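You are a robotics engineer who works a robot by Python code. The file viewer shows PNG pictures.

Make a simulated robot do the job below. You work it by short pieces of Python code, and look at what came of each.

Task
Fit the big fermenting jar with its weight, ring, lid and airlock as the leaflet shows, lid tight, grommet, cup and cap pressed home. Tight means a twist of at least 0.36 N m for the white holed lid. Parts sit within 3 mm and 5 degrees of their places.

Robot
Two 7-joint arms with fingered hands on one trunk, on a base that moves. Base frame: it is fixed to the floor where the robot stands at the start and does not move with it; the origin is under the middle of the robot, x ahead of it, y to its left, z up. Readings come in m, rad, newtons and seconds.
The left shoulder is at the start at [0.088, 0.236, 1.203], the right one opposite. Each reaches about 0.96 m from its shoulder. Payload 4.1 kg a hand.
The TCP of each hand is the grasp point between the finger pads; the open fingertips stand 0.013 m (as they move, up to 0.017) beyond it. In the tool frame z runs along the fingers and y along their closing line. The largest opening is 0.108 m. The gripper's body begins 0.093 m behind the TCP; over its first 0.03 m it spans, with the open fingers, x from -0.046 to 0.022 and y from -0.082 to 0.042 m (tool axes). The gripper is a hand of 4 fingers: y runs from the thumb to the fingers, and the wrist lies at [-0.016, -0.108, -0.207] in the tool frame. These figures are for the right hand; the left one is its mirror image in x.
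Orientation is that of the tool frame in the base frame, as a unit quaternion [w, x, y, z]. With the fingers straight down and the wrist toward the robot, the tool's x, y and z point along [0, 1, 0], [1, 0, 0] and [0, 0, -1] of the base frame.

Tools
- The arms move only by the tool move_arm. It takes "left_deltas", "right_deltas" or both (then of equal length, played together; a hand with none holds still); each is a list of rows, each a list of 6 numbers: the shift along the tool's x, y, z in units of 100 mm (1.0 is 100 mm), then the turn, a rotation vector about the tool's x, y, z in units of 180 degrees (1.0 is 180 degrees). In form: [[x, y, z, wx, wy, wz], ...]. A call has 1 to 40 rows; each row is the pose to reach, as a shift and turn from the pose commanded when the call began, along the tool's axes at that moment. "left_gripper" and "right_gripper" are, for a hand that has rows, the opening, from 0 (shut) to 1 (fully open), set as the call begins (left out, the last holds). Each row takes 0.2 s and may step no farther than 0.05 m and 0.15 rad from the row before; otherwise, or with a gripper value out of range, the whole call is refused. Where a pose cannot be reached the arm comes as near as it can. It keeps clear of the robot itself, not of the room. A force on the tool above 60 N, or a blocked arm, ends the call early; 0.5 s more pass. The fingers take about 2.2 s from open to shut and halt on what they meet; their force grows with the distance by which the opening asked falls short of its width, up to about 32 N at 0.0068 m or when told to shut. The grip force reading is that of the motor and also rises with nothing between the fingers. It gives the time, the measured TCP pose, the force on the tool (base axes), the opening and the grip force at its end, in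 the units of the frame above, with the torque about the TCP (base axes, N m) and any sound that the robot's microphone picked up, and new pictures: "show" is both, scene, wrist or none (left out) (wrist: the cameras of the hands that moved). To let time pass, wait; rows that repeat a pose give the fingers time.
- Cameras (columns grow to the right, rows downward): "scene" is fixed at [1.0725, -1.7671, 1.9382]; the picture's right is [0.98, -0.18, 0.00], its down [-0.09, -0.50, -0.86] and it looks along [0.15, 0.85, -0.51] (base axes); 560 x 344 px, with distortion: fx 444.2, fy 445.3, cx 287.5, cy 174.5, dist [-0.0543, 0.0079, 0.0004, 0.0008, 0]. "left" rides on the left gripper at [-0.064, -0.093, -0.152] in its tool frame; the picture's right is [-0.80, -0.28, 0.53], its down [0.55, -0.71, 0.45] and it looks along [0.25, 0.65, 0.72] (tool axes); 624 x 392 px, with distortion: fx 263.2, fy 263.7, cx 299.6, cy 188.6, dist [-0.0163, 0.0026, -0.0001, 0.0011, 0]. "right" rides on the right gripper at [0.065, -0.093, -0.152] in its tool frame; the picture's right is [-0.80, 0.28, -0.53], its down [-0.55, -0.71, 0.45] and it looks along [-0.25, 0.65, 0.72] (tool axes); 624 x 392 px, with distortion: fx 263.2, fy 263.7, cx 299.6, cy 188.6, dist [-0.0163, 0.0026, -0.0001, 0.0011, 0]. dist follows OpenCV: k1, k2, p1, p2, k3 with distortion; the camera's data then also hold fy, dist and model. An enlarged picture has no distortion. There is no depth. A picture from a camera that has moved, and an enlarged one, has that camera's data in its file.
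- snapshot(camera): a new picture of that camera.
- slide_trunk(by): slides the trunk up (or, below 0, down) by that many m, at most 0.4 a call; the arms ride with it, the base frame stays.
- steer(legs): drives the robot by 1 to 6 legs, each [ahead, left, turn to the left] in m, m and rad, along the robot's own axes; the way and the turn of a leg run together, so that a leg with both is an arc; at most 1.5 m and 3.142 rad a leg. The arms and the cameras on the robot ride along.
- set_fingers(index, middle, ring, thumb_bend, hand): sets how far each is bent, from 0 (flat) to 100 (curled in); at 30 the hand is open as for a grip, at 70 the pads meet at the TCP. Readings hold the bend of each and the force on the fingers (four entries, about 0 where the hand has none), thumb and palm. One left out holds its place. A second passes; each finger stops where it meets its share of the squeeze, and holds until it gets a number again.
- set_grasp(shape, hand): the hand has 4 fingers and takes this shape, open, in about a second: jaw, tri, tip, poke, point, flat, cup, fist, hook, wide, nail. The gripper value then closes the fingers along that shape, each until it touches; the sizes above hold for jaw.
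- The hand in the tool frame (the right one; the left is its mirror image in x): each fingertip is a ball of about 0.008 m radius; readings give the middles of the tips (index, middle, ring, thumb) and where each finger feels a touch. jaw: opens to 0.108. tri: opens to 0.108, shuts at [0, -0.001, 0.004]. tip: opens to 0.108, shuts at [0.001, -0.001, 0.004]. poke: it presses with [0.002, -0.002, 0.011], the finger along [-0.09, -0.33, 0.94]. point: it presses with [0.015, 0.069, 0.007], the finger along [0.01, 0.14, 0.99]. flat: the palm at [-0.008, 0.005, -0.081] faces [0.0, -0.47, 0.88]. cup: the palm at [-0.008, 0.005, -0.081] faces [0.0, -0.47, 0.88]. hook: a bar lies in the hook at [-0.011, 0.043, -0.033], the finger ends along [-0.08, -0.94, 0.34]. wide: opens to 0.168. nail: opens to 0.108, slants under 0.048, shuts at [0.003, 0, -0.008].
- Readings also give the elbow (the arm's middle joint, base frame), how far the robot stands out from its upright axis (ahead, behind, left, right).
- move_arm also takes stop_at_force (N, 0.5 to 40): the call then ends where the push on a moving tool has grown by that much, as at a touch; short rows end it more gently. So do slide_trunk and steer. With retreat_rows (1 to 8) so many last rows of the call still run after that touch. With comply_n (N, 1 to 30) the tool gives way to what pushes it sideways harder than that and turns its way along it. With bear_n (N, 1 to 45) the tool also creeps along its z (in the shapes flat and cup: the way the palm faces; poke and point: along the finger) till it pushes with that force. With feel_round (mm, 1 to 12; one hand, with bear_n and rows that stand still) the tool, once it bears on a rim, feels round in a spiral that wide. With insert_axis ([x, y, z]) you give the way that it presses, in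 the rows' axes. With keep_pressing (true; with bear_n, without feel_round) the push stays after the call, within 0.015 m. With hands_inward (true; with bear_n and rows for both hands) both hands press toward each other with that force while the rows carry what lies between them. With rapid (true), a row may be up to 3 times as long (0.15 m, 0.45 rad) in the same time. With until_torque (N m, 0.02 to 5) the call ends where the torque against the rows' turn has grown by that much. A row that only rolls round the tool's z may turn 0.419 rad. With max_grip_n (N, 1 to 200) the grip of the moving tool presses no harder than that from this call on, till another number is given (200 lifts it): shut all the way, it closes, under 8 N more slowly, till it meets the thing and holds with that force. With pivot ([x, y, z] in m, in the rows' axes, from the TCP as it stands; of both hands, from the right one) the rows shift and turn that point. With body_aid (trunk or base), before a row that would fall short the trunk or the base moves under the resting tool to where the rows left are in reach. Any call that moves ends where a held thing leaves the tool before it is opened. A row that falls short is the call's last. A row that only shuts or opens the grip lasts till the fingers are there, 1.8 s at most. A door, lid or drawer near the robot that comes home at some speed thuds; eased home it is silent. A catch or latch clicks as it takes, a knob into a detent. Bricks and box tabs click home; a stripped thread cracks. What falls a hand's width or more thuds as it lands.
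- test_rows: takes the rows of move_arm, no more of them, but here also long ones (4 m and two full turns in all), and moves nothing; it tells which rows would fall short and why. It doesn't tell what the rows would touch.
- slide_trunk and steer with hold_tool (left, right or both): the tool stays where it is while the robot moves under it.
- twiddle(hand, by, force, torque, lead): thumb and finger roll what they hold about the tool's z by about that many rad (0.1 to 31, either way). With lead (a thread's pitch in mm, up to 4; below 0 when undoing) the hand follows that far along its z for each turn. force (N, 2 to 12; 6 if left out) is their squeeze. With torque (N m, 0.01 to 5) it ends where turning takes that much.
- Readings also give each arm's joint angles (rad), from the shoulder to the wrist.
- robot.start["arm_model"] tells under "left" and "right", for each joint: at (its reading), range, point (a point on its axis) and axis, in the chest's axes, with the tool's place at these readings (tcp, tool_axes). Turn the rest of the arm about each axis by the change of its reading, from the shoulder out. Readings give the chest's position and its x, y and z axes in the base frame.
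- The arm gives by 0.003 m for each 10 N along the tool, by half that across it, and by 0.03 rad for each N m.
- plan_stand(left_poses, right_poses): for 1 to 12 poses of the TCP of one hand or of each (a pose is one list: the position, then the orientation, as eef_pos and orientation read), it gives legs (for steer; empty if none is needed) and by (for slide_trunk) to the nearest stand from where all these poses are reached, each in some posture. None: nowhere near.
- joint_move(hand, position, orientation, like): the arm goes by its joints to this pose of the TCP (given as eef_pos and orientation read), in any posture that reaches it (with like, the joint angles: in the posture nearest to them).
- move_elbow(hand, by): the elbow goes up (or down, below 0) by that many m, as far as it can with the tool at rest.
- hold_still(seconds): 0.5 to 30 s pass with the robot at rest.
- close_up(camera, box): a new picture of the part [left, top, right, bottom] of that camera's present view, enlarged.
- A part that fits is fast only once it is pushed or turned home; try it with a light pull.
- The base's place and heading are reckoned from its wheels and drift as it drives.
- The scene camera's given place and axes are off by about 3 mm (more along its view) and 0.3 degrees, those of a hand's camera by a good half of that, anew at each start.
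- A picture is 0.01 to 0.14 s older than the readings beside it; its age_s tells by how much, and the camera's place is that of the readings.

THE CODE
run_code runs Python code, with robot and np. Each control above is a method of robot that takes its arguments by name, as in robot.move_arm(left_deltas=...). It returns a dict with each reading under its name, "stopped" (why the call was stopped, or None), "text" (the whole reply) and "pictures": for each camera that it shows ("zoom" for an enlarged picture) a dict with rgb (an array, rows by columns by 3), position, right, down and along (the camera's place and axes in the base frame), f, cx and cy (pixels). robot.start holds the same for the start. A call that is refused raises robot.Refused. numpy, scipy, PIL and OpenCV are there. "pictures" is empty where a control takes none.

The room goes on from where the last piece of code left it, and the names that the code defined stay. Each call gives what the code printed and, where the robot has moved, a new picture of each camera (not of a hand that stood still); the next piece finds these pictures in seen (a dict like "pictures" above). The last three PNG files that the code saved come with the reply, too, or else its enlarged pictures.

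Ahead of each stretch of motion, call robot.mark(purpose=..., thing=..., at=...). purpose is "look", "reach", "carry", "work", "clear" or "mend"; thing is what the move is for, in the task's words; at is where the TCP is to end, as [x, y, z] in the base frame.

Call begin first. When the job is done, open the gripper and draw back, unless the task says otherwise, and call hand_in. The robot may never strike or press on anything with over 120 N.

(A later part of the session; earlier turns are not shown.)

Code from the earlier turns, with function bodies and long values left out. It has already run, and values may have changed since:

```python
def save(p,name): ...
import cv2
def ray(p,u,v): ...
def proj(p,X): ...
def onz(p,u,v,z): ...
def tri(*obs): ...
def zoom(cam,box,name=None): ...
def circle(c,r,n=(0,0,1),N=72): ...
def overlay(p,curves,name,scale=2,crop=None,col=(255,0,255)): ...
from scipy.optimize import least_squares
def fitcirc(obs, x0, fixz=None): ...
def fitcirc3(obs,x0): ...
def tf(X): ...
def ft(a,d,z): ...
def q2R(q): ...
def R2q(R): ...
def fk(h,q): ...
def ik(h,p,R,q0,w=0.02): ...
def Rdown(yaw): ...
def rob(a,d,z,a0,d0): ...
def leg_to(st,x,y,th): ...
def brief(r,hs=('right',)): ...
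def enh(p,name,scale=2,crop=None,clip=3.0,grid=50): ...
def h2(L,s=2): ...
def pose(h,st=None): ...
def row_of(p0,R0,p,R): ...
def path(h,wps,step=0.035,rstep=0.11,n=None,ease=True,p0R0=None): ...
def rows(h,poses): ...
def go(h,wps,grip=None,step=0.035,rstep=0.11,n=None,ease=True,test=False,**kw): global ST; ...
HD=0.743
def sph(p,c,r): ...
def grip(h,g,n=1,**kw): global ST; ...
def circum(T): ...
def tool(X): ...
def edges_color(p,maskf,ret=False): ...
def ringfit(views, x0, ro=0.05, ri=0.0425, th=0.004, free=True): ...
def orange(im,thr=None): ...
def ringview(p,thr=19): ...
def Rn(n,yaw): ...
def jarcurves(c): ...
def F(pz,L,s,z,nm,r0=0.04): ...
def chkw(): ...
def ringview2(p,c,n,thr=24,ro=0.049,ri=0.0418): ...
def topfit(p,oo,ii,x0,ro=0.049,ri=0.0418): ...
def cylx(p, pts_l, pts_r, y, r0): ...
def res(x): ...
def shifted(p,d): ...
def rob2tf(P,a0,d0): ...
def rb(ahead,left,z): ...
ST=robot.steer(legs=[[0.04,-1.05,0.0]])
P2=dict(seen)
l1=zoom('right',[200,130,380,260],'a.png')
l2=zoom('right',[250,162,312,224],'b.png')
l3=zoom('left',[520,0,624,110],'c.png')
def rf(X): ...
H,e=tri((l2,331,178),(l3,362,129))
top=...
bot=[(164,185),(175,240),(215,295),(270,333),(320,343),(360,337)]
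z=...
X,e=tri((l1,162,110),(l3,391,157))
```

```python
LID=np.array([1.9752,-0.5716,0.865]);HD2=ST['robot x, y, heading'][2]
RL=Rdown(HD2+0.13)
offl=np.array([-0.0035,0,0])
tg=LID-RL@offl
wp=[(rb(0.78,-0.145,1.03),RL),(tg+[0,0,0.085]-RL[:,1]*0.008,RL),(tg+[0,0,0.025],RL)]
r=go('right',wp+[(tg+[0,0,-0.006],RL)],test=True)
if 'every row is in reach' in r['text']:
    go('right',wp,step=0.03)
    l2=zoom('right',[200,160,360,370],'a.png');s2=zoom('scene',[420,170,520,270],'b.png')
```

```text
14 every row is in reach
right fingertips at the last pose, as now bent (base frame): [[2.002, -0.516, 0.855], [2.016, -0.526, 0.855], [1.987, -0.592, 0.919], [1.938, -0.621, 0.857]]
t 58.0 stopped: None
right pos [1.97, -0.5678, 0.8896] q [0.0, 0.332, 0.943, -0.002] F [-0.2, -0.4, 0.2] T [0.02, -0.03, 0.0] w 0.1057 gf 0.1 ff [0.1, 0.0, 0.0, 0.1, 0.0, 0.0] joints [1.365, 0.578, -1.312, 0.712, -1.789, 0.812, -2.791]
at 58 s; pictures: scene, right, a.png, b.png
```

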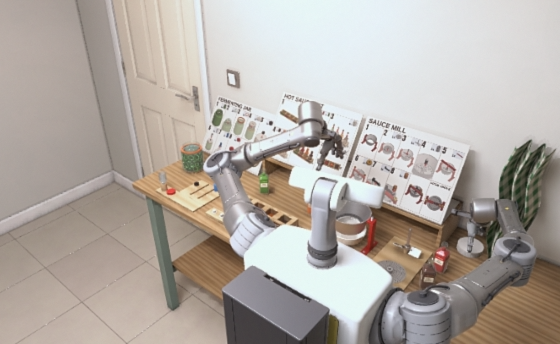

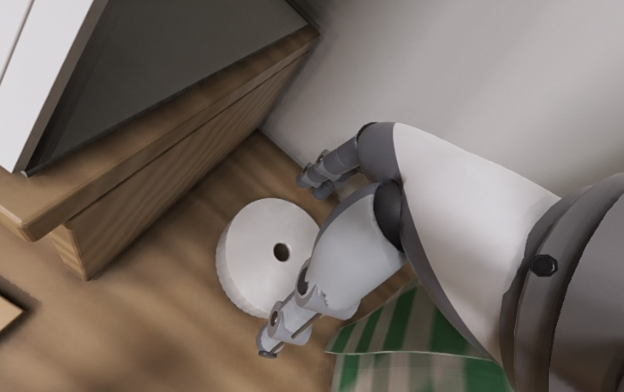

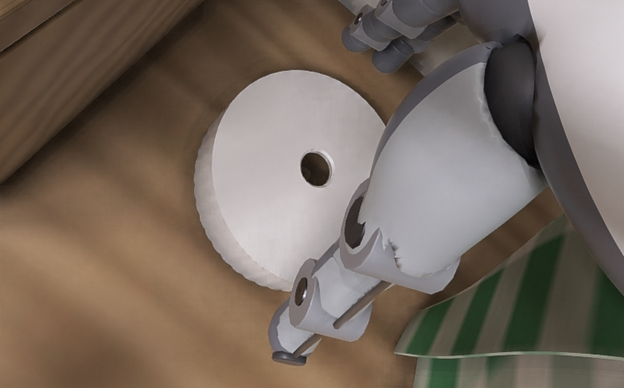

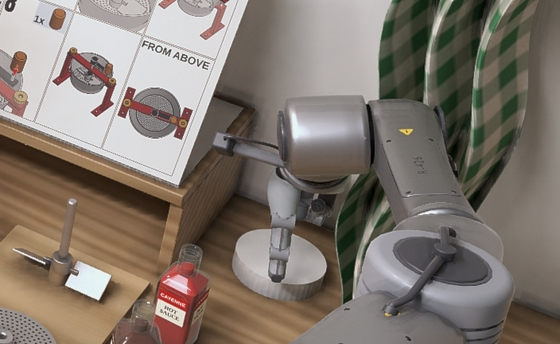

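```python
pp,RR=pose('right')
top2=[(211,165),(220,118),(250,83),(296,69),(345,84),(383,122),(222,215),(250,255),(285,279)]
for z in (0.863,0.865): 
    x,e=fitcirc([(l2,top2)],[LID[0],LID[1],z,0.047],fixz=z);print(x,e,tool(x[:3]),onz(l2,317,168,z))
```

```text
[ 1.9769 -0.5691  0.863   0.0462] [ 0.   0.3 -0.1 -0.1 -0.1  0.1 -0.  -0.2  0.1] [-0.0061  0.0034  0.0266] [ 1.9766 -0.5697  0.863 ]
[ 1.9756 -0.5694  0.865   0.0456] [ 0.   0.3 -0.1 -0.1 -0.1  0.1 -0.  -0.2  0.1] [-0.0053  0.0023  0.0246] [ 1.9753 -0.57    0.865 ]
at 58 s; pictures: none, as the robot has not moved
```

```python
LID=np.array([1.9763,-0.5696,0.8645]);tg=LID-RL@offl
go('right',[(tg+[0,0,0.015],RL),(tg+[0,0,-0.0055],RL)],step=0.008,ease=False,stop_at_force=4)
if ST['stopped'] is None:
    grip('right',0,max_grip_n=200);print(ST.get('right_touch'))
l2=zoom('right',[200,160,360,370],'a.png')
```

```text
t 59.7 stopped: None
right pos [1.9747, -0.5687, 0.8586] q [-0.001, 0.332, 0.943, 0.001] F [0.2, 0.3, -0.4] T [-0.01, -0.03, 0.02] w 0.1057 gf 0.1 ff [0.0, 0.1, 0.1, 0.0, 0.0, 0.0] joints [1.325, 0.541, -1.307, 0.648, -1.782, 0.759, -2.833]
t 61.8 stopped: None
right pos [1.9743, -0.5687, 0.8591] q [0.001, 0.333, 0.943, 0.0] F [0.1, 0.1, 0.7] T [0.03, 0.01, -0.02] w 0.0871 gf 31.4 ff [15.7, 15.1, 0.0, 0.1, 30.9, 0.0] joints [1.325, 0.541, -1.307, 0.651, -1.784, 0.759, -2.827]
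[[0.0101, 0.0526, 0.004], [-0.0099, 0.0527, 0.0044], [-0.0268, -0.0072, -0.0683], [-0.0065, -0.049, 0.003]]
[[0.009, 0.0466, 0.0042], [-0.0091, 0.0471, 0.0035], None, [-0.0037, -0.0437, 0.0006]]
at 62 s; pictures: scene, right, a.png
```

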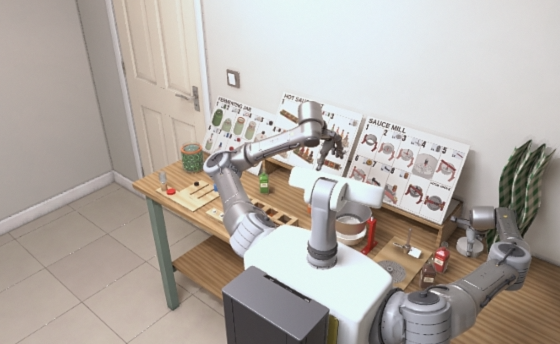

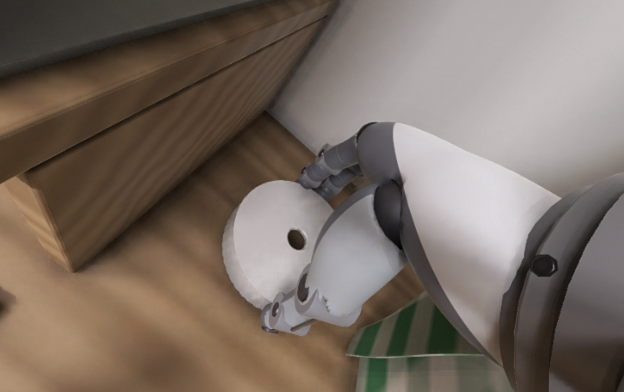

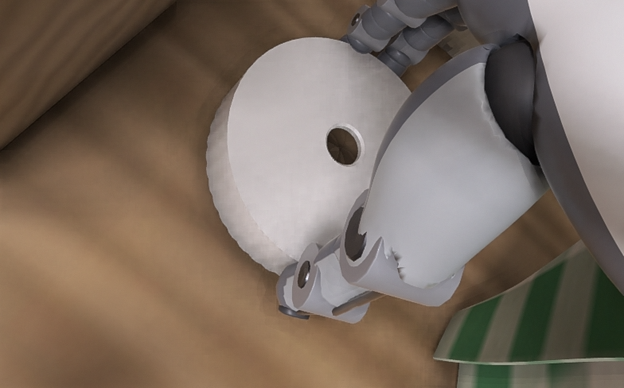

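```python
robot.mark(purpose='carry',thing='white holed lid',at=[0.945,0.205,0.975])
p0,R0=pose('right')
go('right',[(p0+[0,0,0.06]-R0[:,1]*0.004,RL),(rb(0.79,-0.145,1.02),RL),(rb(0.62,-0.10,1.08),Rdown(HD2+0.25))],step=0.03);print(ST.get('right_touch'))
def Rleft(phi,psi,hd=0):
    f=np.array([np.cos(hd),np.sin(hd),0]);l=np.array([-np.sin(hd),np.cos(hd),0])
    z=np.cos(psi)*(-np.cos(phi)*l+np.sin(phi)*f)+np.sin(psi)*np.array([0,0,-1.]);y=np.cos(phi)*f+np.sin(phi)*l
    return np.stack([np.cross(y,z),y,z],1)
for a0,d0 in ((0.05,-0.38),(0.12,-0.38),(0.2,-0.38)):
    print('stand',a0,d0)
    for phi in (10,25,40):
        q=np.array(ST['left_joint angles']);pA=fk('left',q)[0];pB=rob(0.122,0.279,0.9,a0,d0)
        for s in np.linspace(0,1,8)[1:]:
            q,e,er=ik('left',pA+(pB-pA)*s,Rleft(np.radians(phi*s),np.radians(90-78*s)),q)
        P=fk('left',q)[2];print(' L',phi,np.round(q,2),round(e,4),round(er,3),'elbow',rob2tf(P[3],a0,d0),'wrist',rob2tf(P[5],a0,d0))
    q0=np.array([1.45,0.5,-1.1,1.4,-2.2,1.3,-2.2])
    for sg in (1,-1):
        q=q0
        for yaw in range(10,10+sg*120,sg*10):
            qn,e,er=ik('right',rob(0.122,0.279,0.968,a0,d0),Rdown(np.radians(yaw)),q)
            if e>0.001: break
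            q=qn;last=yaw
        print(' R',last,np.round(q,2))
```

```text
t 65.6 stopped: None
right pos [1.7665, -0.7006, 1.0794] q [0.001, 0.274, 0.962, 0.0] F [0.4, 1.0, 0.1] T [-0.04, 0.0, 0.01] w 0.0847 gf 31.9 ff [15.6, 15.6, 0.0, 0.1, 30.4, 0.1] joints [1.625, 1.042, -1.288, 1.812, -1.831, 1.192, -2.19]
[[0.0089, 0.0468, 0.0046], [-0.0089, 0.0468, 0.0038], None, [-0.0047, -0.0438, 0.0015]]
stand 0.05 -0.38
 L 10 [ 0.33  0.14 -0.56  1.75  0.36 -0.53  1.41] 0.0 0.0 elbow [[-0.2167 -0.1537  0.8413]] wrist [[-0.0619  0.1367  0.9272]]
 L 25 [ 0.23 -0.02 -0.55  1.71 -0.23 -0.53  1.77] 0.0 0.0 elbow [[-0.158  -0.1955  0.8265]] wrist [[-0.0189  0.094   0.9272]]
 L 40 [ 0.3   0.06 -0.75  1.62 -0.82 -0.75  2.51] 0.0 0.0 elbow [[-0.1835 -0.1711  0.8334]] wrist [[0.0338 0.0638 0.9272]]
 R 40 [ 1.22  0.86 -1.05  1.57 -1.85  1.02 -2.88]
 R -100 [ 1.63  0.39 -1.52  0.96 -1.7   1.98 -0.58]
stand 0.12 -0.38
 L 10 [ 0.29  0.27 -0.48  1.83  0.56 -0.54  1.29] 0.0 0.0 elbow [[-0.1977 -0.1652  0.8445]] wrist [[-0.0619  0.1367  0.9272]]
 L 25 [ 0.19  0.08 -0.47  1.83 -0.01 -0.55  1.62] 0.0 0.0 elbow [[-0.1323 -0.2066  0.8225]] wrist [[-0.0188  0.094   0.9272]]
 L 40 [ 0.16  0.01 -0.54  1.74 -0.63 -0.61  2.15] 0.0 0.0 elbow [[-0.1039 -0.2209  0.8189]] wrist [[0.0338 0.0638 0.9272]]
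 R 40 [ 1.28  0.71 -1.07  1.52 -1.93  1.06 -2.77]
 R -100 [ 1.68  0.2  -1.55  0.74 -1.66  1.98 -0.61]
stand 0.2 -0.38
 L 10 [ 0.26  0.41 -0.38  1.88  0.83 -0.55  1.14] 0.0 0.0 elbow [[-0.1738 -0.1791  0.8568]] wrist [[-0.0619  0.1367  0.9272]]
 L 25 [ 0.15  0.21 -0.37  1.91  0.24 -0.56  1.48] 0.0 0.0 elbow [[-0.1045 -0.2182  0.8252]] wrist [[-0.0188  0.094   0.9272]]
 L 40 [ 0.1   0.05 -0.39  1.87 -0.34 -0.58  1.85] 0.0 0.0 elbow [[-0.0441 -0.2429  0.8144]] wrist [[0.0338 0.0638 0.9272]]
 R 50 [ 1.32  0.53 -1.06  1.35 -1.88  1.05 -2.96]
 R -100 [ 1.73 -0.12 -1.62  0.24 -1.64  1.98 -0.8 ]
at 66 s; pictures: scene, right
```

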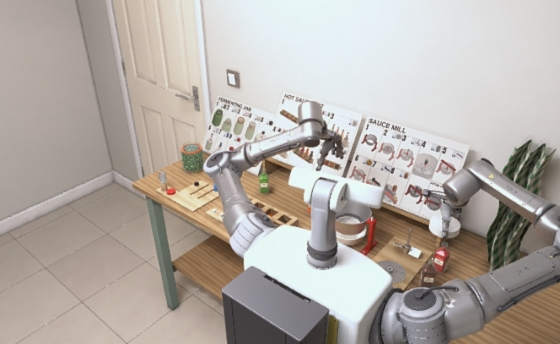

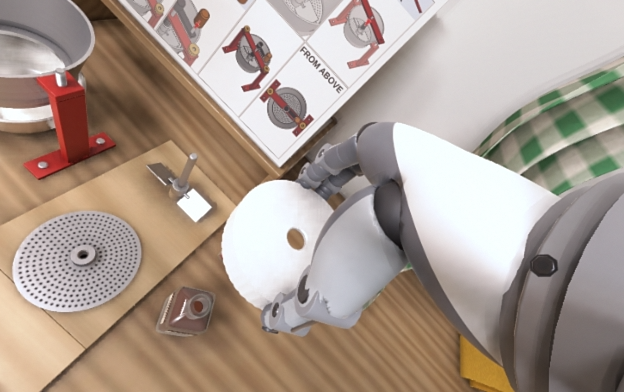

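```python
ST=robot.steer(legs=[[-0.024,1.18,-0.03]]);print(ST['stopped'],ST['robot x, y, heading'],ST['t']);brief(ST,('right','left'))
```

```text
None [0.4449, -0.2135, 0.738] 72.3
t 72.3 stopped: None
right pos [0.9661, 0.1344, 1.0819] q [0.0, 0.283, 0.959, -0.001] F [-0.3, -0.1, -0.1] T [0.0, -0.02, -0.01] w 0.0847 gf 32.1 ff [15.5, 15.6, 0.0, 0.1, 30.6, 0.0] joints [1.625, 1.042, -1.288, 1.812, -1.831, 1.192, -2.192]
left pos [0.6585, 0.4275, 1.1755] q [0.001, 0.405, 0.914, 0.0] F [0.8, 0.4, -0.9] T [0.01, 0.0, -0.03] w 0.1077 gf 0.1 ff [0.0, 0.1, 0.0, 0.1, 0.0, 0.0] joints [0.997, 1.272, -0.382, 2.19, 1.274, -1.723, 0.981]
at 72 s; pictures: scene, right, left
```

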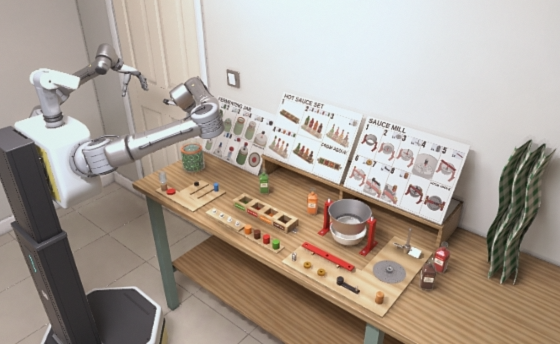

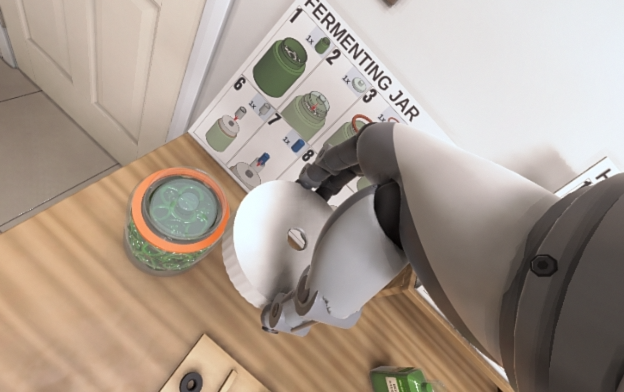

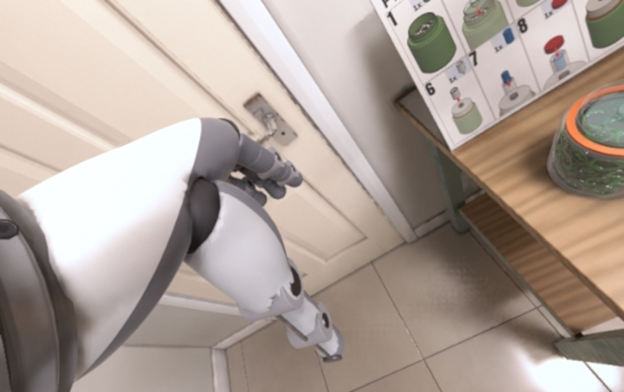

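```python
P3=dict(seen)
k1=zoom('right',[115,158,240,285]);k2=zoom('right',[212,170,345,320]);k3=zoom('left',[535,75,624,205])
enh(k1,'a.png',clip=1.5);enh(k2,'b.png',clip=1.5);save(k3,'c.png')
```

```text
at 72 s; pictures: a.png, b.png, c.png
```

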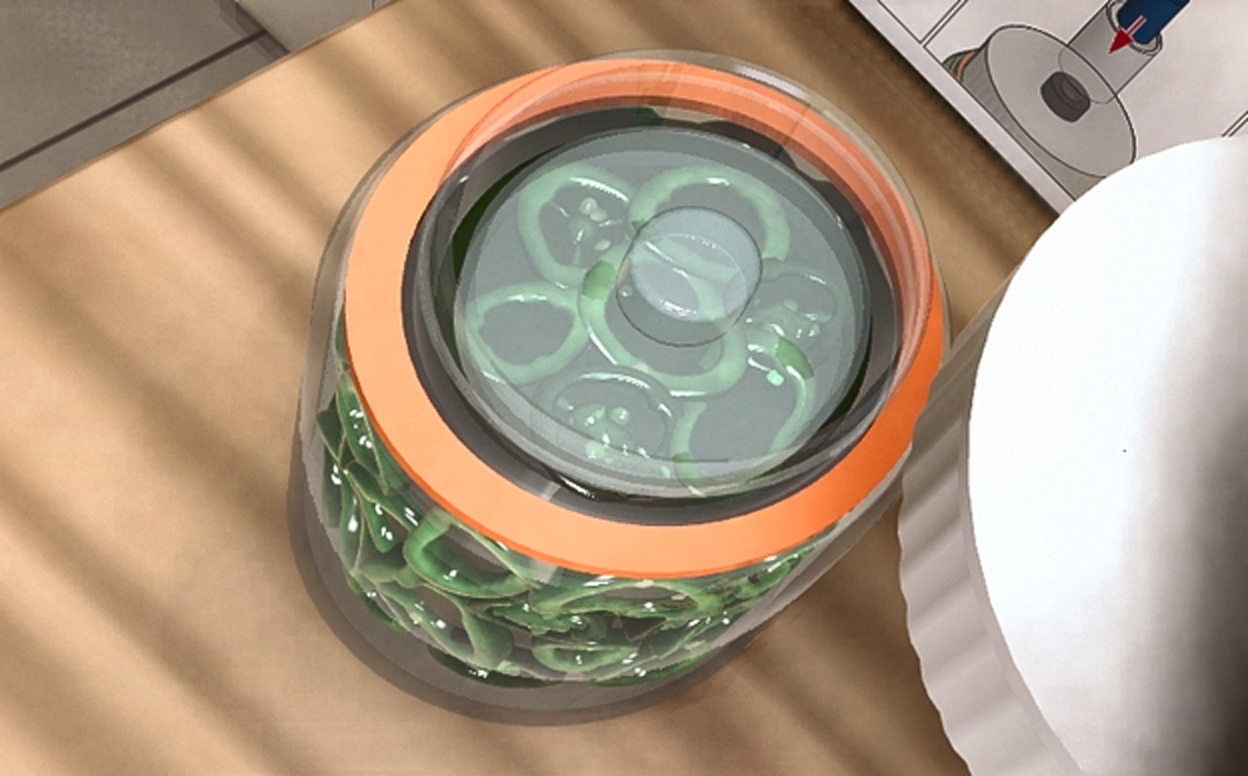

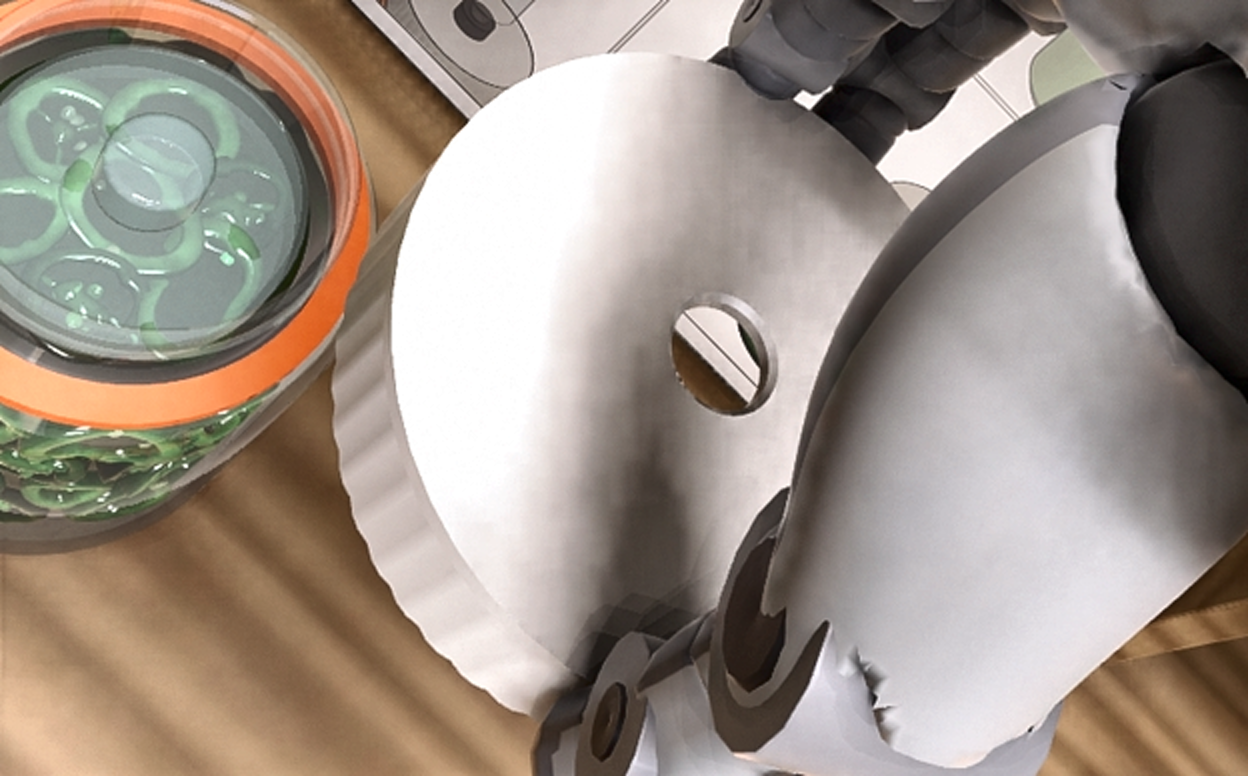

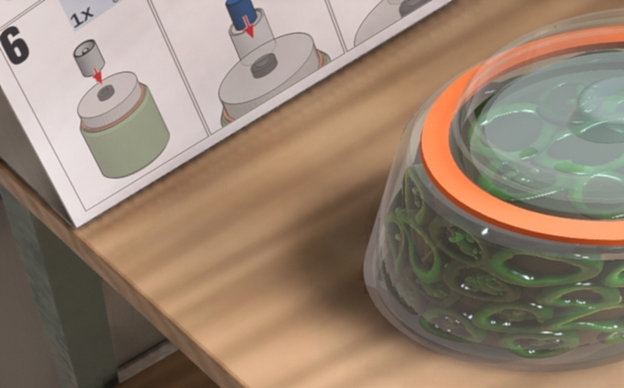

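```python
pp,RR=pose('right')
for z in (0.947,0.949,0.951):
    F(k1,[(345,300),(365,205),(420,135),(500,85),(600,60),(375,420),(450,510),(560,562),(660,574),(780,552),(870,490),(920,410)],2,z,'ring outer',.05)
F(k1,[(402,300),(415,230),(430,400),(500,475),(600,518),(700,521),(800,490),(870,425)],2,0.949,'ring inner',.042)
F(k1,[(440,190),(490,108),(570,62),(660,49),(760,64),(850,120),(910,195),(932,280)],2,0.9685,'rim')
F(k1,[(293,530),(330,620),(420,698),(540,725),(650,708),(730,665)],2,0.845,'base',.055)
print('knob',onz(k1,*h2([(696,264)])[0],0.966))
print('left ring',fitcirc([(k3,[(421,145),(432,110),(460,78),(445,190),(500,222),(560,238),(620,242)])],[0.93,0.22,0.949,0.05],fixz=0.949))
lt=h2([(391,330),(400,245),(435,165),(490,100),(560,62),(630,53),(700,62),(780,95),(850,145),(905,203),(405,430),(445,530),(510,620),(560,662)])
def lidfit(p,pts,r):
    def res(x):
        n=np.array([x[3],x[4],1.]);n/=np.linalg.norm(n);o=[]
        for q in pts:
            a,d=ray(p,*q);X=a+d*((x[:3]-a)@n)/(d@n);o.append((np.linalg.norm(X-x[:3])-r)*1000)
        a,d=ray(p,*h2([(724,354)])[0]);X=a+d*((x[:3]-a)@n)/(d@n);o+=list((X-x[:3])[:2]*2000)
        return np.array(o)
    s=least_squares(res,np.r_[pp+[0,0,0.005],0,0],x_scale=[.001]*3+[.02]*2);return s.x,np.round(s.fun,1)
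for r_ in (0.0455,0.046,0.0465):
    x,e=lidfit(k2,lt,r_);print(r_,tool(x[:3]),x[3:],np.abs(e).max())
print('corner',rf(onz(P3['left'],451,151,0.843)),'left edge',rf(onz(P3['right'],0,233,0.843)),rf(onz(P3['right'],185,133,0.843)))
```

```text
ring outer [0.9214 0.2156 0.947  0.0499] 0.6
ring outer [0.921  0.2147 0.949  0.0495] 0.6
ring outer [0.9205 0.2138 0.951  0.0492] 0.6
ring inner [0.9215 0.2151 0.949  0.0417] 0.3
rim [0.922  0.2154 0.9685 0.0402] 0.5
base [0.9232 0.2157 0.845  0.0545] 0.2
knob [0.9219 0.2141 0.966 ]
left ring (array([0.9199, 0.2127, 0.949 , 0.0506]), array([ 0.3, -0.3,  0.1,  0. , -0.3,  0.1,  0. ]))
0.0455 [ 0.001  -0.001  -0.0042] [-0.0037  0.0172] 0.3
0.046 [ 0.0003  0.     -0.0026] [-0.0037  0.0172] 0.3
0.0465 [-0.0004  0.0011 -0.001 ] [-0.0037  0.0172] 0.3
corner [0.7898 0.1199 0.843 ] left edge [0.5253 0.1133 0.843 ] [0.7842 0.1169 0.843 ]
at 72 s; pictures: none, as the robot has not moved
```

```python
JAR=np.array([0.9217,0.2153,0.970]);HD=ST['robot x, y, heading'][2]
robot.mark(purpose='reach',thing='big fermenting jar',at=[JAR[0],JAR[1],0.897])
ST=robot.set_grasp(shape='wide',hand='left');print(ST['left_fingertips'],ST['left_grip_width'])
RH=Rleft(np.radians(10),np.radians(12),HD)
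G=np.array([JAR[0],JAR[1],0.897])+RH[:,2]*0.004
wpL=[(rb(0.60,0.27,1.04),Rleft(np.radians(5),np.radians(48),HD)),(G-RH[:,2]*0.15+[0,0,0.005],RH),(G-RH[:,2]*0.075,RH)]
pl=path('left',wpL+[(G,RH)],step=0.035,rstep=0.11)
r=robot.test_rows(left_deltas=rows('left',pl));print(len(pl),r['text'])
```

```text
[[-0.0095, 0.0914, -0.0182], [0.0096, 0.0895, -0.0169], [0.0279, 0.0882, -0.0197], [0.0103, -0.0903, -0.0163]] 0.1655
21 every row is in reach
left fingertips at the last pose, as now bent (base frame): [[0.966, 0.293, 0.91], [0.963, 0.293, 0.891], [0.958, 0.296, 0.873], [0.855, 0.151, 0.891]]
at 73 s; pictures: scene, left
```

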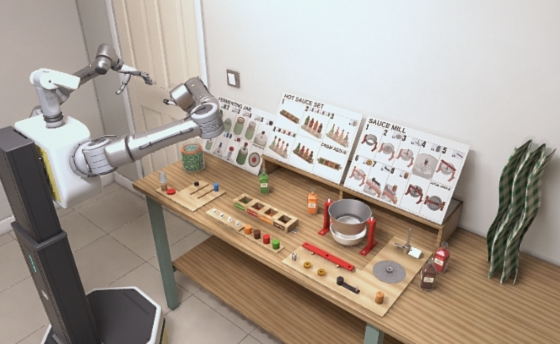

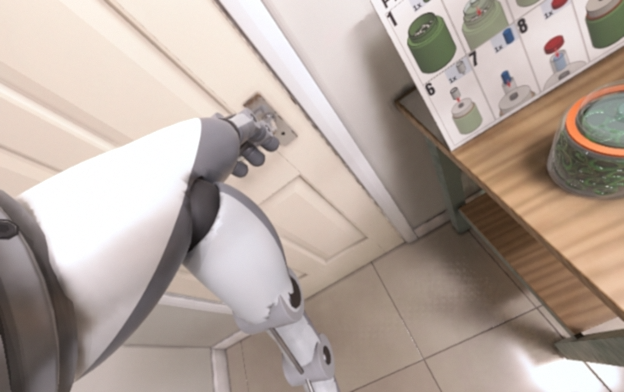

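```python
def go2(wl,wr,gl=None,gr=None,step=0.035,rstep=0.11,n=None,**kw):
    global ST
    N=n or max(len(path('left',wl,step,rstep)),len(path('right',wr,step,rstep)))
    a=dict(left_deltas=rows('left',path('left',wl,step,rstep,n=N)),right_deltas=rows('right',path('right',wr,step,rstep,n=N)))
    if gl is not None: a['left_gripper']=float(gl)
    if gr is not None: a['right_gripper']=float(gr)
    ST=robot.move_arm(**a,**kw);brief(ST,('right','left'));return ST
RS=Rdown(HD+0.62)
go2(wpL,[([JAR[0],JAR[1],1.025],RS)]);print(ST['left_elbow'],ST['right_elbow'])
s2=zoom('scene',[100,90,240,210],'a.png')
```

```text
t 78.0 stopped: None
right pos [0.9221, 0.2138, 1.0245] q [0.0, 0.107, 0.994, 0.0] F [-0.4, 0.9, -0.4] T [0.02, 0.01, -0.02] w 0.0852 gf 31.8 ff [15.8, 15.8, 0.0, 0.0, 30.5, 0.0] joints [1.538, 0.827, -1.295, 1.623, -1.794, 1.002, -2.552]
left pos [0.8673, 0.257, 0.9122] q [0.595, 0.251, 0.736, -0.204] F [-0.2, 0.6, -0.4] T [0.03, 0.0, 0.02] w 0.168 gf 0.0 ff [0.0, 0.0, 0.0, 0.0, 0.0, 0.1] joints [0.188, 0.312, -0.335, 2.016, 0.714, -0.675, 1.166]
[0.3411, 0.1593, 0.8314] [1.0293, -0.2073, 1.2549]
at 78 s; pictures: scene, right, left, a.png
```

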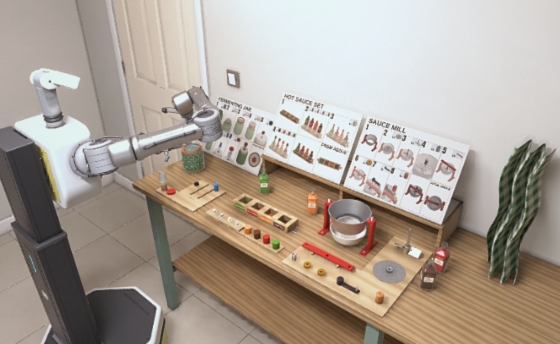

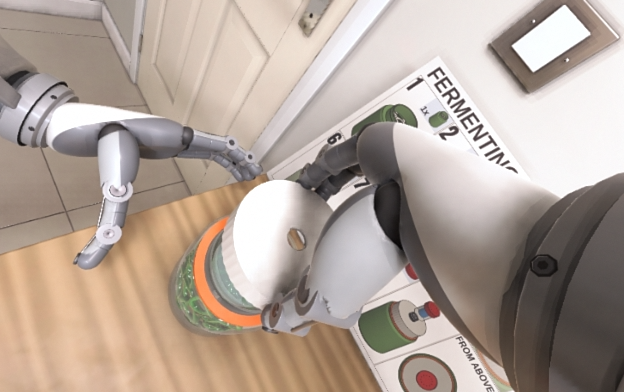

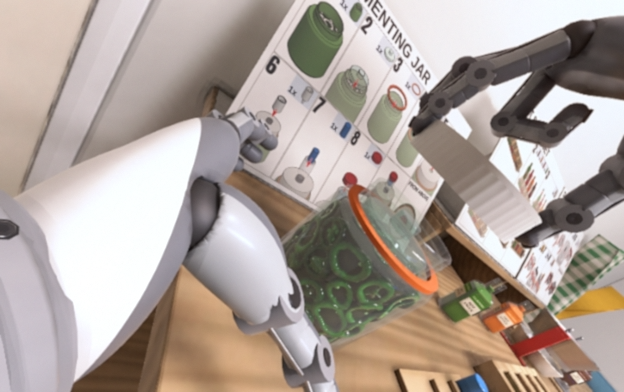

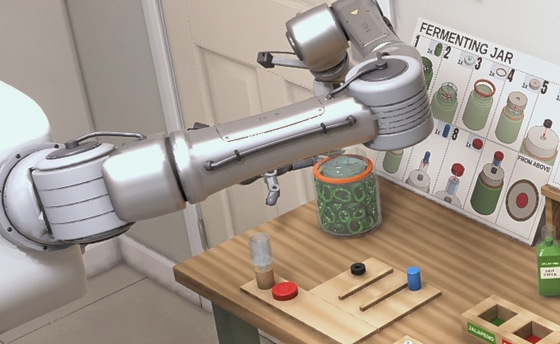

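```python
def upright(cam,X,half,name=None,px=900,clip=None,aspect=0.7):
    """virtual level-horizon view centred on X, half = half width in m at X"""
    s=robot.snapshot(camera=cam)['pictures'][cam]
    o=np.array(s['position']);al=np.array(X)-o;D=np.linalg.norm(al);al/=D
    rt=np.cross(al,[0,0,1]);rt/=np.linalg.norm(rt);dn=np.cross(al,rt)
    cor=np.array([X+sx*half*rt+sy*half*aspect*dn for sx in(-1,1) for sy in(-1,1)]);uv=proj(s,cor)
    Hh,Ww=s['rgb'].shape[:2]
    box=[max(0,uv[:,0].min()-2),max(0,uv[:,1].min()-2),min(Ww,uv[:,0].max()+2),min(Hh,uv[:,1].max()+2)]
    z=zoom(cam,box)
    W=px;Hn=int(px*aspect);f=W/2/(half/D)
    v=dict(position=np.array(z['position']),right=rt,down=dn,along=al,f=f,cx=(W-1)/2,cy=(Hn-1)/2)
    Kv=np.array([[f,0,v['cx']],[0,f,v['cy']],[0,0,1]]);Kz=np.array([[z['f'],0,z['cx']],[0,z.get('fy',z['f']),z['cy']],[0,0,1]])
    Hm=Kz@np.array([z['right'],z['down'],z['along']])@np.array([rt,dn,al]).T@np.linalg.inv(Kv)
    im=cv2.warpPerspective(np.asarray(z['rgb']).astype(np.uint8),Hm,(W,Hn),flags=cv2.INTER_CUBIC|cv2.WARP_INVERSE_MAP)
    if clip:
        lab=cv2.cvtColor(im,cv2.COLOR_RGB2LAB);lab[...,0]=cv2.createCLAHE(clip,(4,4)).apply(lab[...,0]);im=cv2.cvtColor(lab,cv2.COLOR_LAB2RGB)
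    v['rgb']=im
    if name: save(v,name)
    return v
u0=upright('left',JAR+[0,0,0.0],0.09,clip=1.5)
overlay(u0,[circle([JAR[0],JAR[1],0.949],0.0497),circle([JAR[0],JAR[1],0.9685],0.041)],'b.png',scale=1)
go('left',[(G,RH)],step=0.02,stop_at_force=8)
if ST['stopped'] is None:
    grip('left',0,max_grip_n=26);print(ST.get('left_touch'))
u1=upright('left',JAR+[0,0,0.01],0.075,clip=1.5,px=1200)
overlay(u1,[circle([JAR[0],JAR[1],0.949],0.0497),circle([JAR[0],JAR[1],0.9685],0.041)],'a.png',scale=1)
```

```text
t 81.5 stopped: None
left pos [0.9246, 0.2106, 0.8958] q [0.595, 0.251, 0.736, -0.204] F [-0.6, 0.1, 0.2] T [0.01, 0.0, 0.0] w 0.168 gf 0.1 ff [0.0, 0.1, 0.0, 0.0, 0.0, 0.0] joints [0.246, 0.213, -0.463, 1.899, 0.515, -0.6, 1.271]
t 84.6 stopped: None
left pos [0.9233, 0.2123, 0.8966] q [0.595, 0.251, 0.736, -0.203] F [0.1, 1.2, 1.2] T [0.05, -0.1, 0.06] w 0.1057 gf 26.4 ff [16.4, 8.2, 5.6, 0.0, 27.8, 0.0] joints [0.244, 0.215, -0.463, 1.901, 0.517, -0.599, 1.269]
[[-0.0074, 0.063, 0.0023], [0.01, 0.0607, 0.0045], [0.0265, 0.062, -0.0001], [0.0071, -0.0604, 0.0014]]
[[-0.01, 0.0533, -0.0253], [0.01, 0.0566, 0.0046], [0.0274, 0.0569, 0.0006], [0.005, -0.0508, -0.0188]]
at 85 s; pictures: scene, left, b.png, a.png
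```

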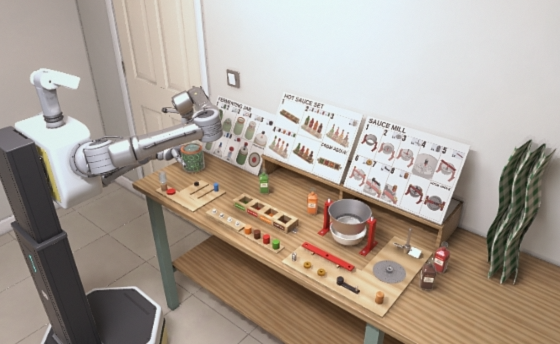

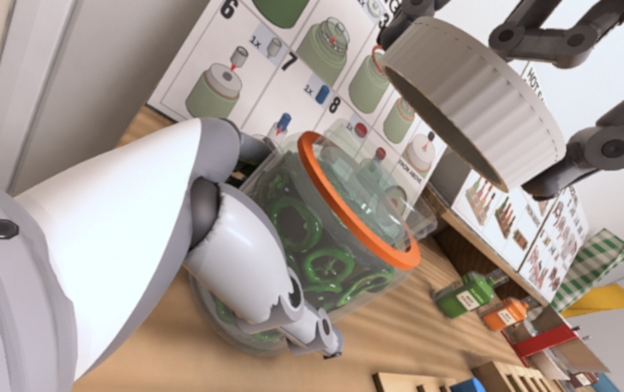

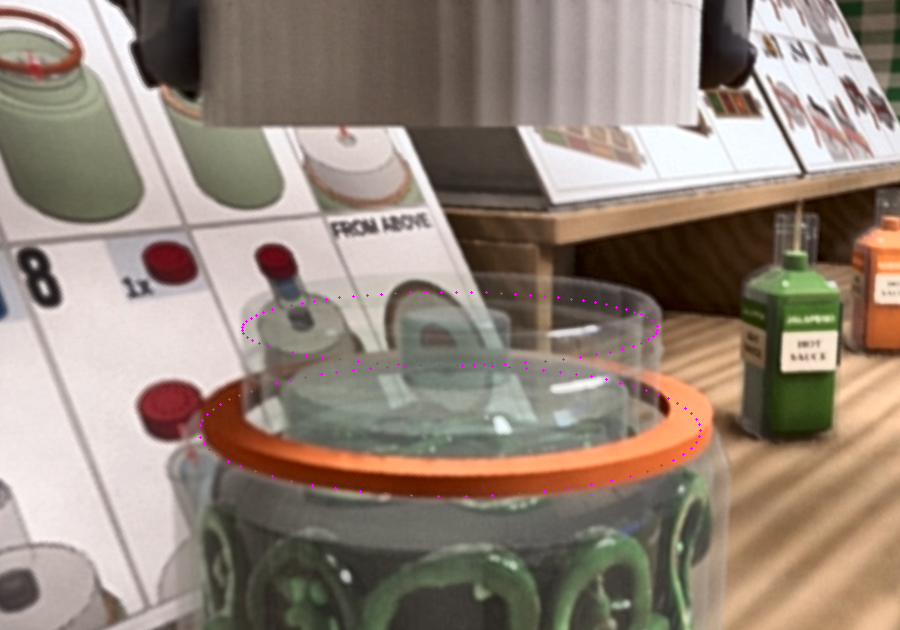

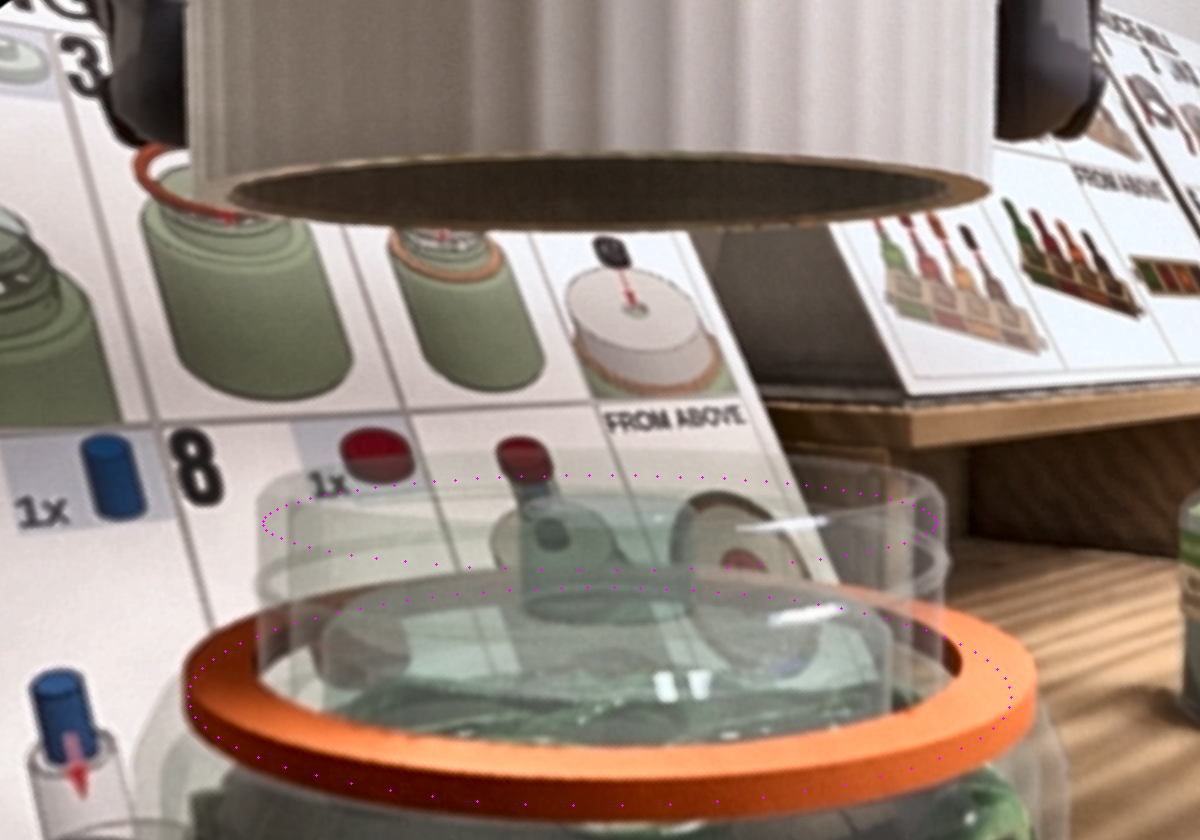

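```python
robot.mark(purpose='carry',thing='white holed lid',at=[JAR[0],JAR[1],0.975])
print(u1['position'],u1['right'],u1['along'])
p0,R0=pose('right')
go('right',[(np.r_[p0[:2]+u1['right'][:2]*0.0006,0.9925],RS)],n=4)
u1=upright('left',JAR+[0,0,0.005],0.075,clip=1.5,px=1200,name='a.png')
us=upright('scene',np.array([0.9495,0.2,0.972]),0.075,clip=1.5,px=1200,name='b.png')
k1=zoom('right',[175,170,345,345]);enh(k1,'c.png',clip=1.5)
```

```text
[0.7583 0.2218 0.991 ] [-0.0397 -0.9992  0.    ] [ 0.997  -0.0397 -0.0671]
t 86.0 stopped: None
right pos [0.9234, 0.2145, 0.9917] q [0.0, 0.107, 0.994, 0.0] F [-0.2, -0.8, 0.5] T [-0.02, 0.02, 0.01] w 0.0852 gf 32.4 ff [15.8, 15.9, 0.0, 0.1, 30.6, 0.0] joints [1.496, 0.812, -1.316, 1.625, -1.848, 0.965, -2.531]
at 86 s; pictures: scene, right, a.png, b.png, c.png
```

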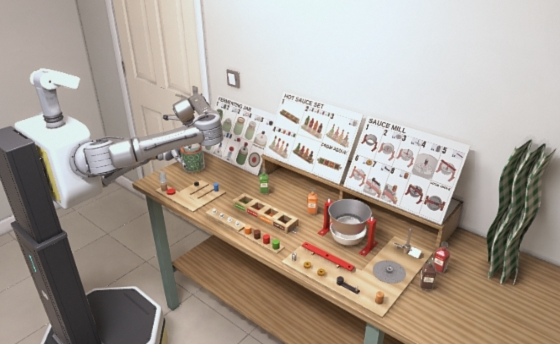

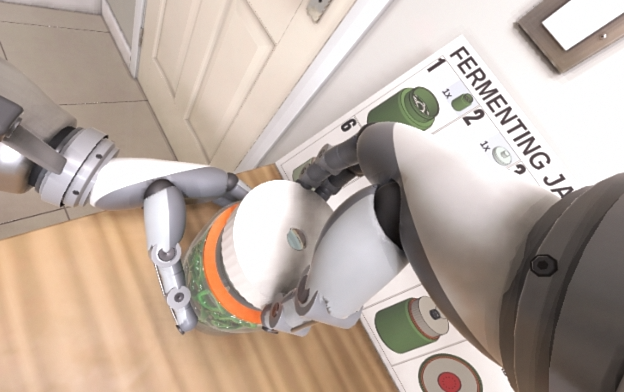

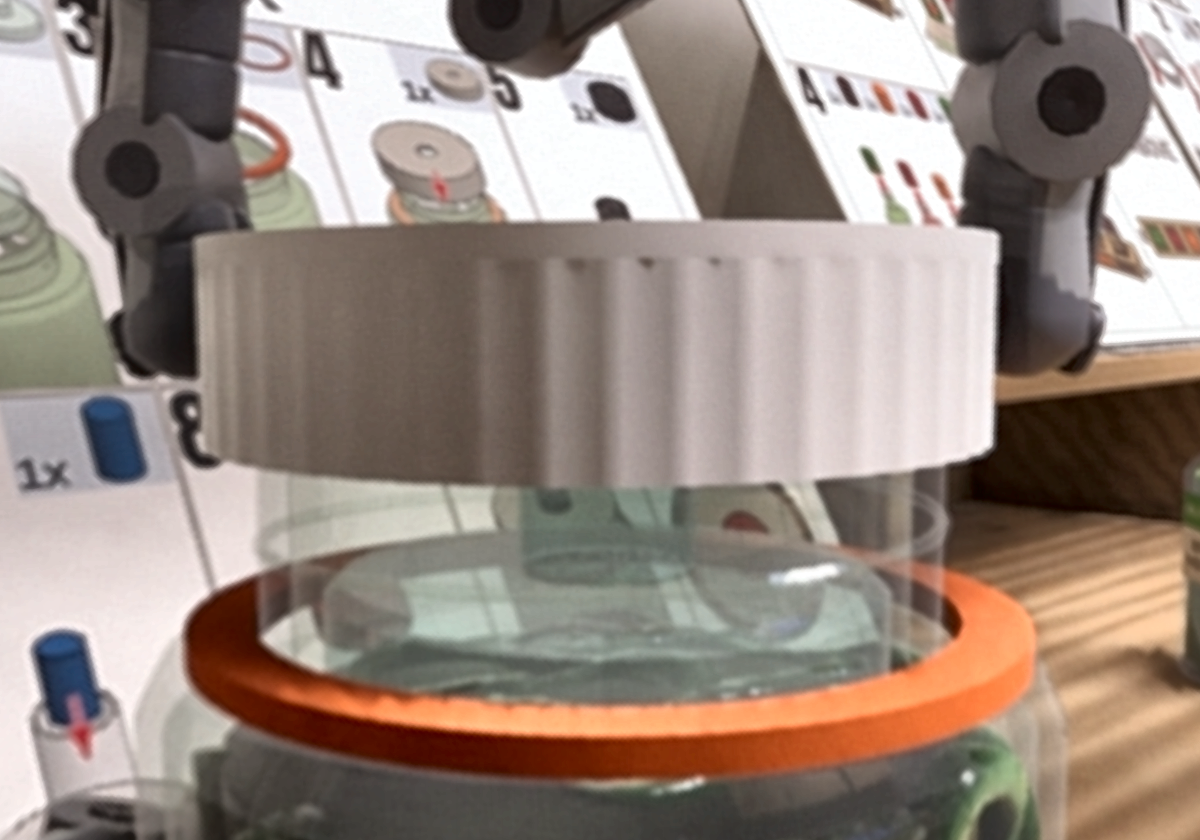

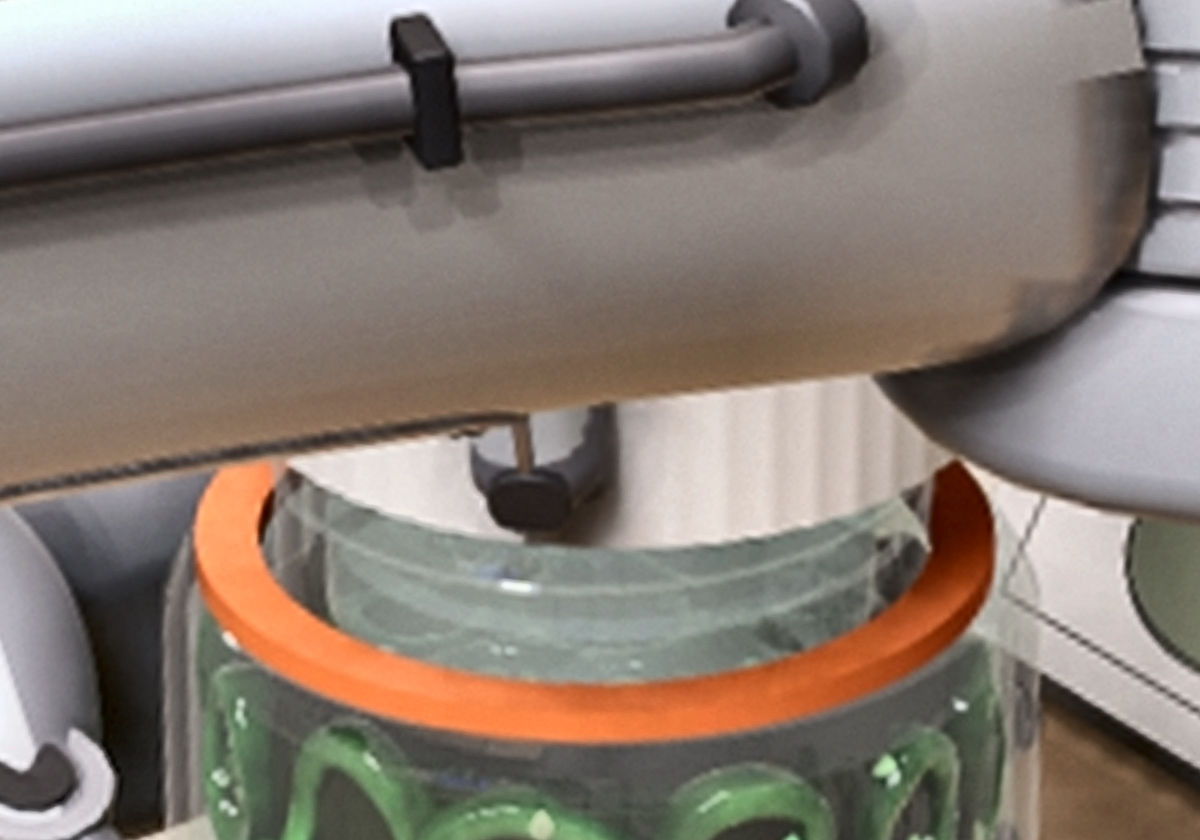

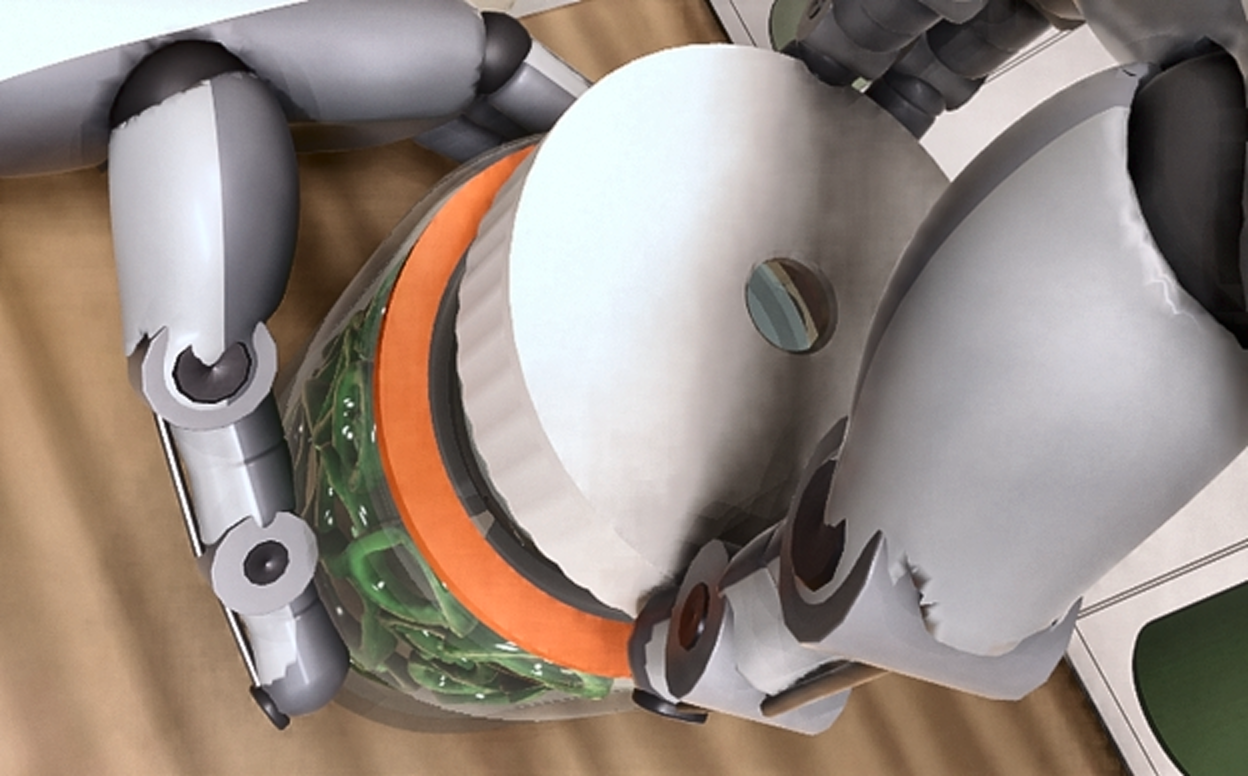

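```python
p0,R0=pose('right');c=p0+[-0.0017,-0.0003,0]
go('right',[(c-[0,0,0.0005],RS),(c-[0,0,0.024],RS)],step=0.003,ease=False,stop_at_force=5)
print(ST['left_contact_force'],ST.get('right_touch'))
u1=upright('left',JAR+[0,0,0.005],0.075,clip=1.5,px=1200,name='a.png')
us=upright('scene',np.array([0.9495,0.2,0.972]),0.075,clip=1.5,px=1200,name='b.png')
```

```text
t 88.3 stopped: stopped in row 9 (right hand): the force on the tool changed by as much as was asked; the commanded pose now lies on the row's line, as far along as the tool got
right pos [0.9204, 0.214, 0.9787] q [0.001, 0.106, 0.994, 0.003] F [0.8, 0.7, 1.1] T [0.08, 0.0, 0.02] w 0.0846 gf 31.7 ff [15.7, 15.7, 0.0, 0.0, 30.6, 0.0] joints [1.48, 0.806, -1.323, 1.634, -1.878, 0.951, -2.51]
[1.2, 1.1, -1.0] [[0.0091, 0.0475, 0.0034], [-0.0076, 0.0476, 0.0043], None, [-0.0041, -0.0445, 0.0012]]
at 88 s; pictures: scene, right, a.png, b.png
```

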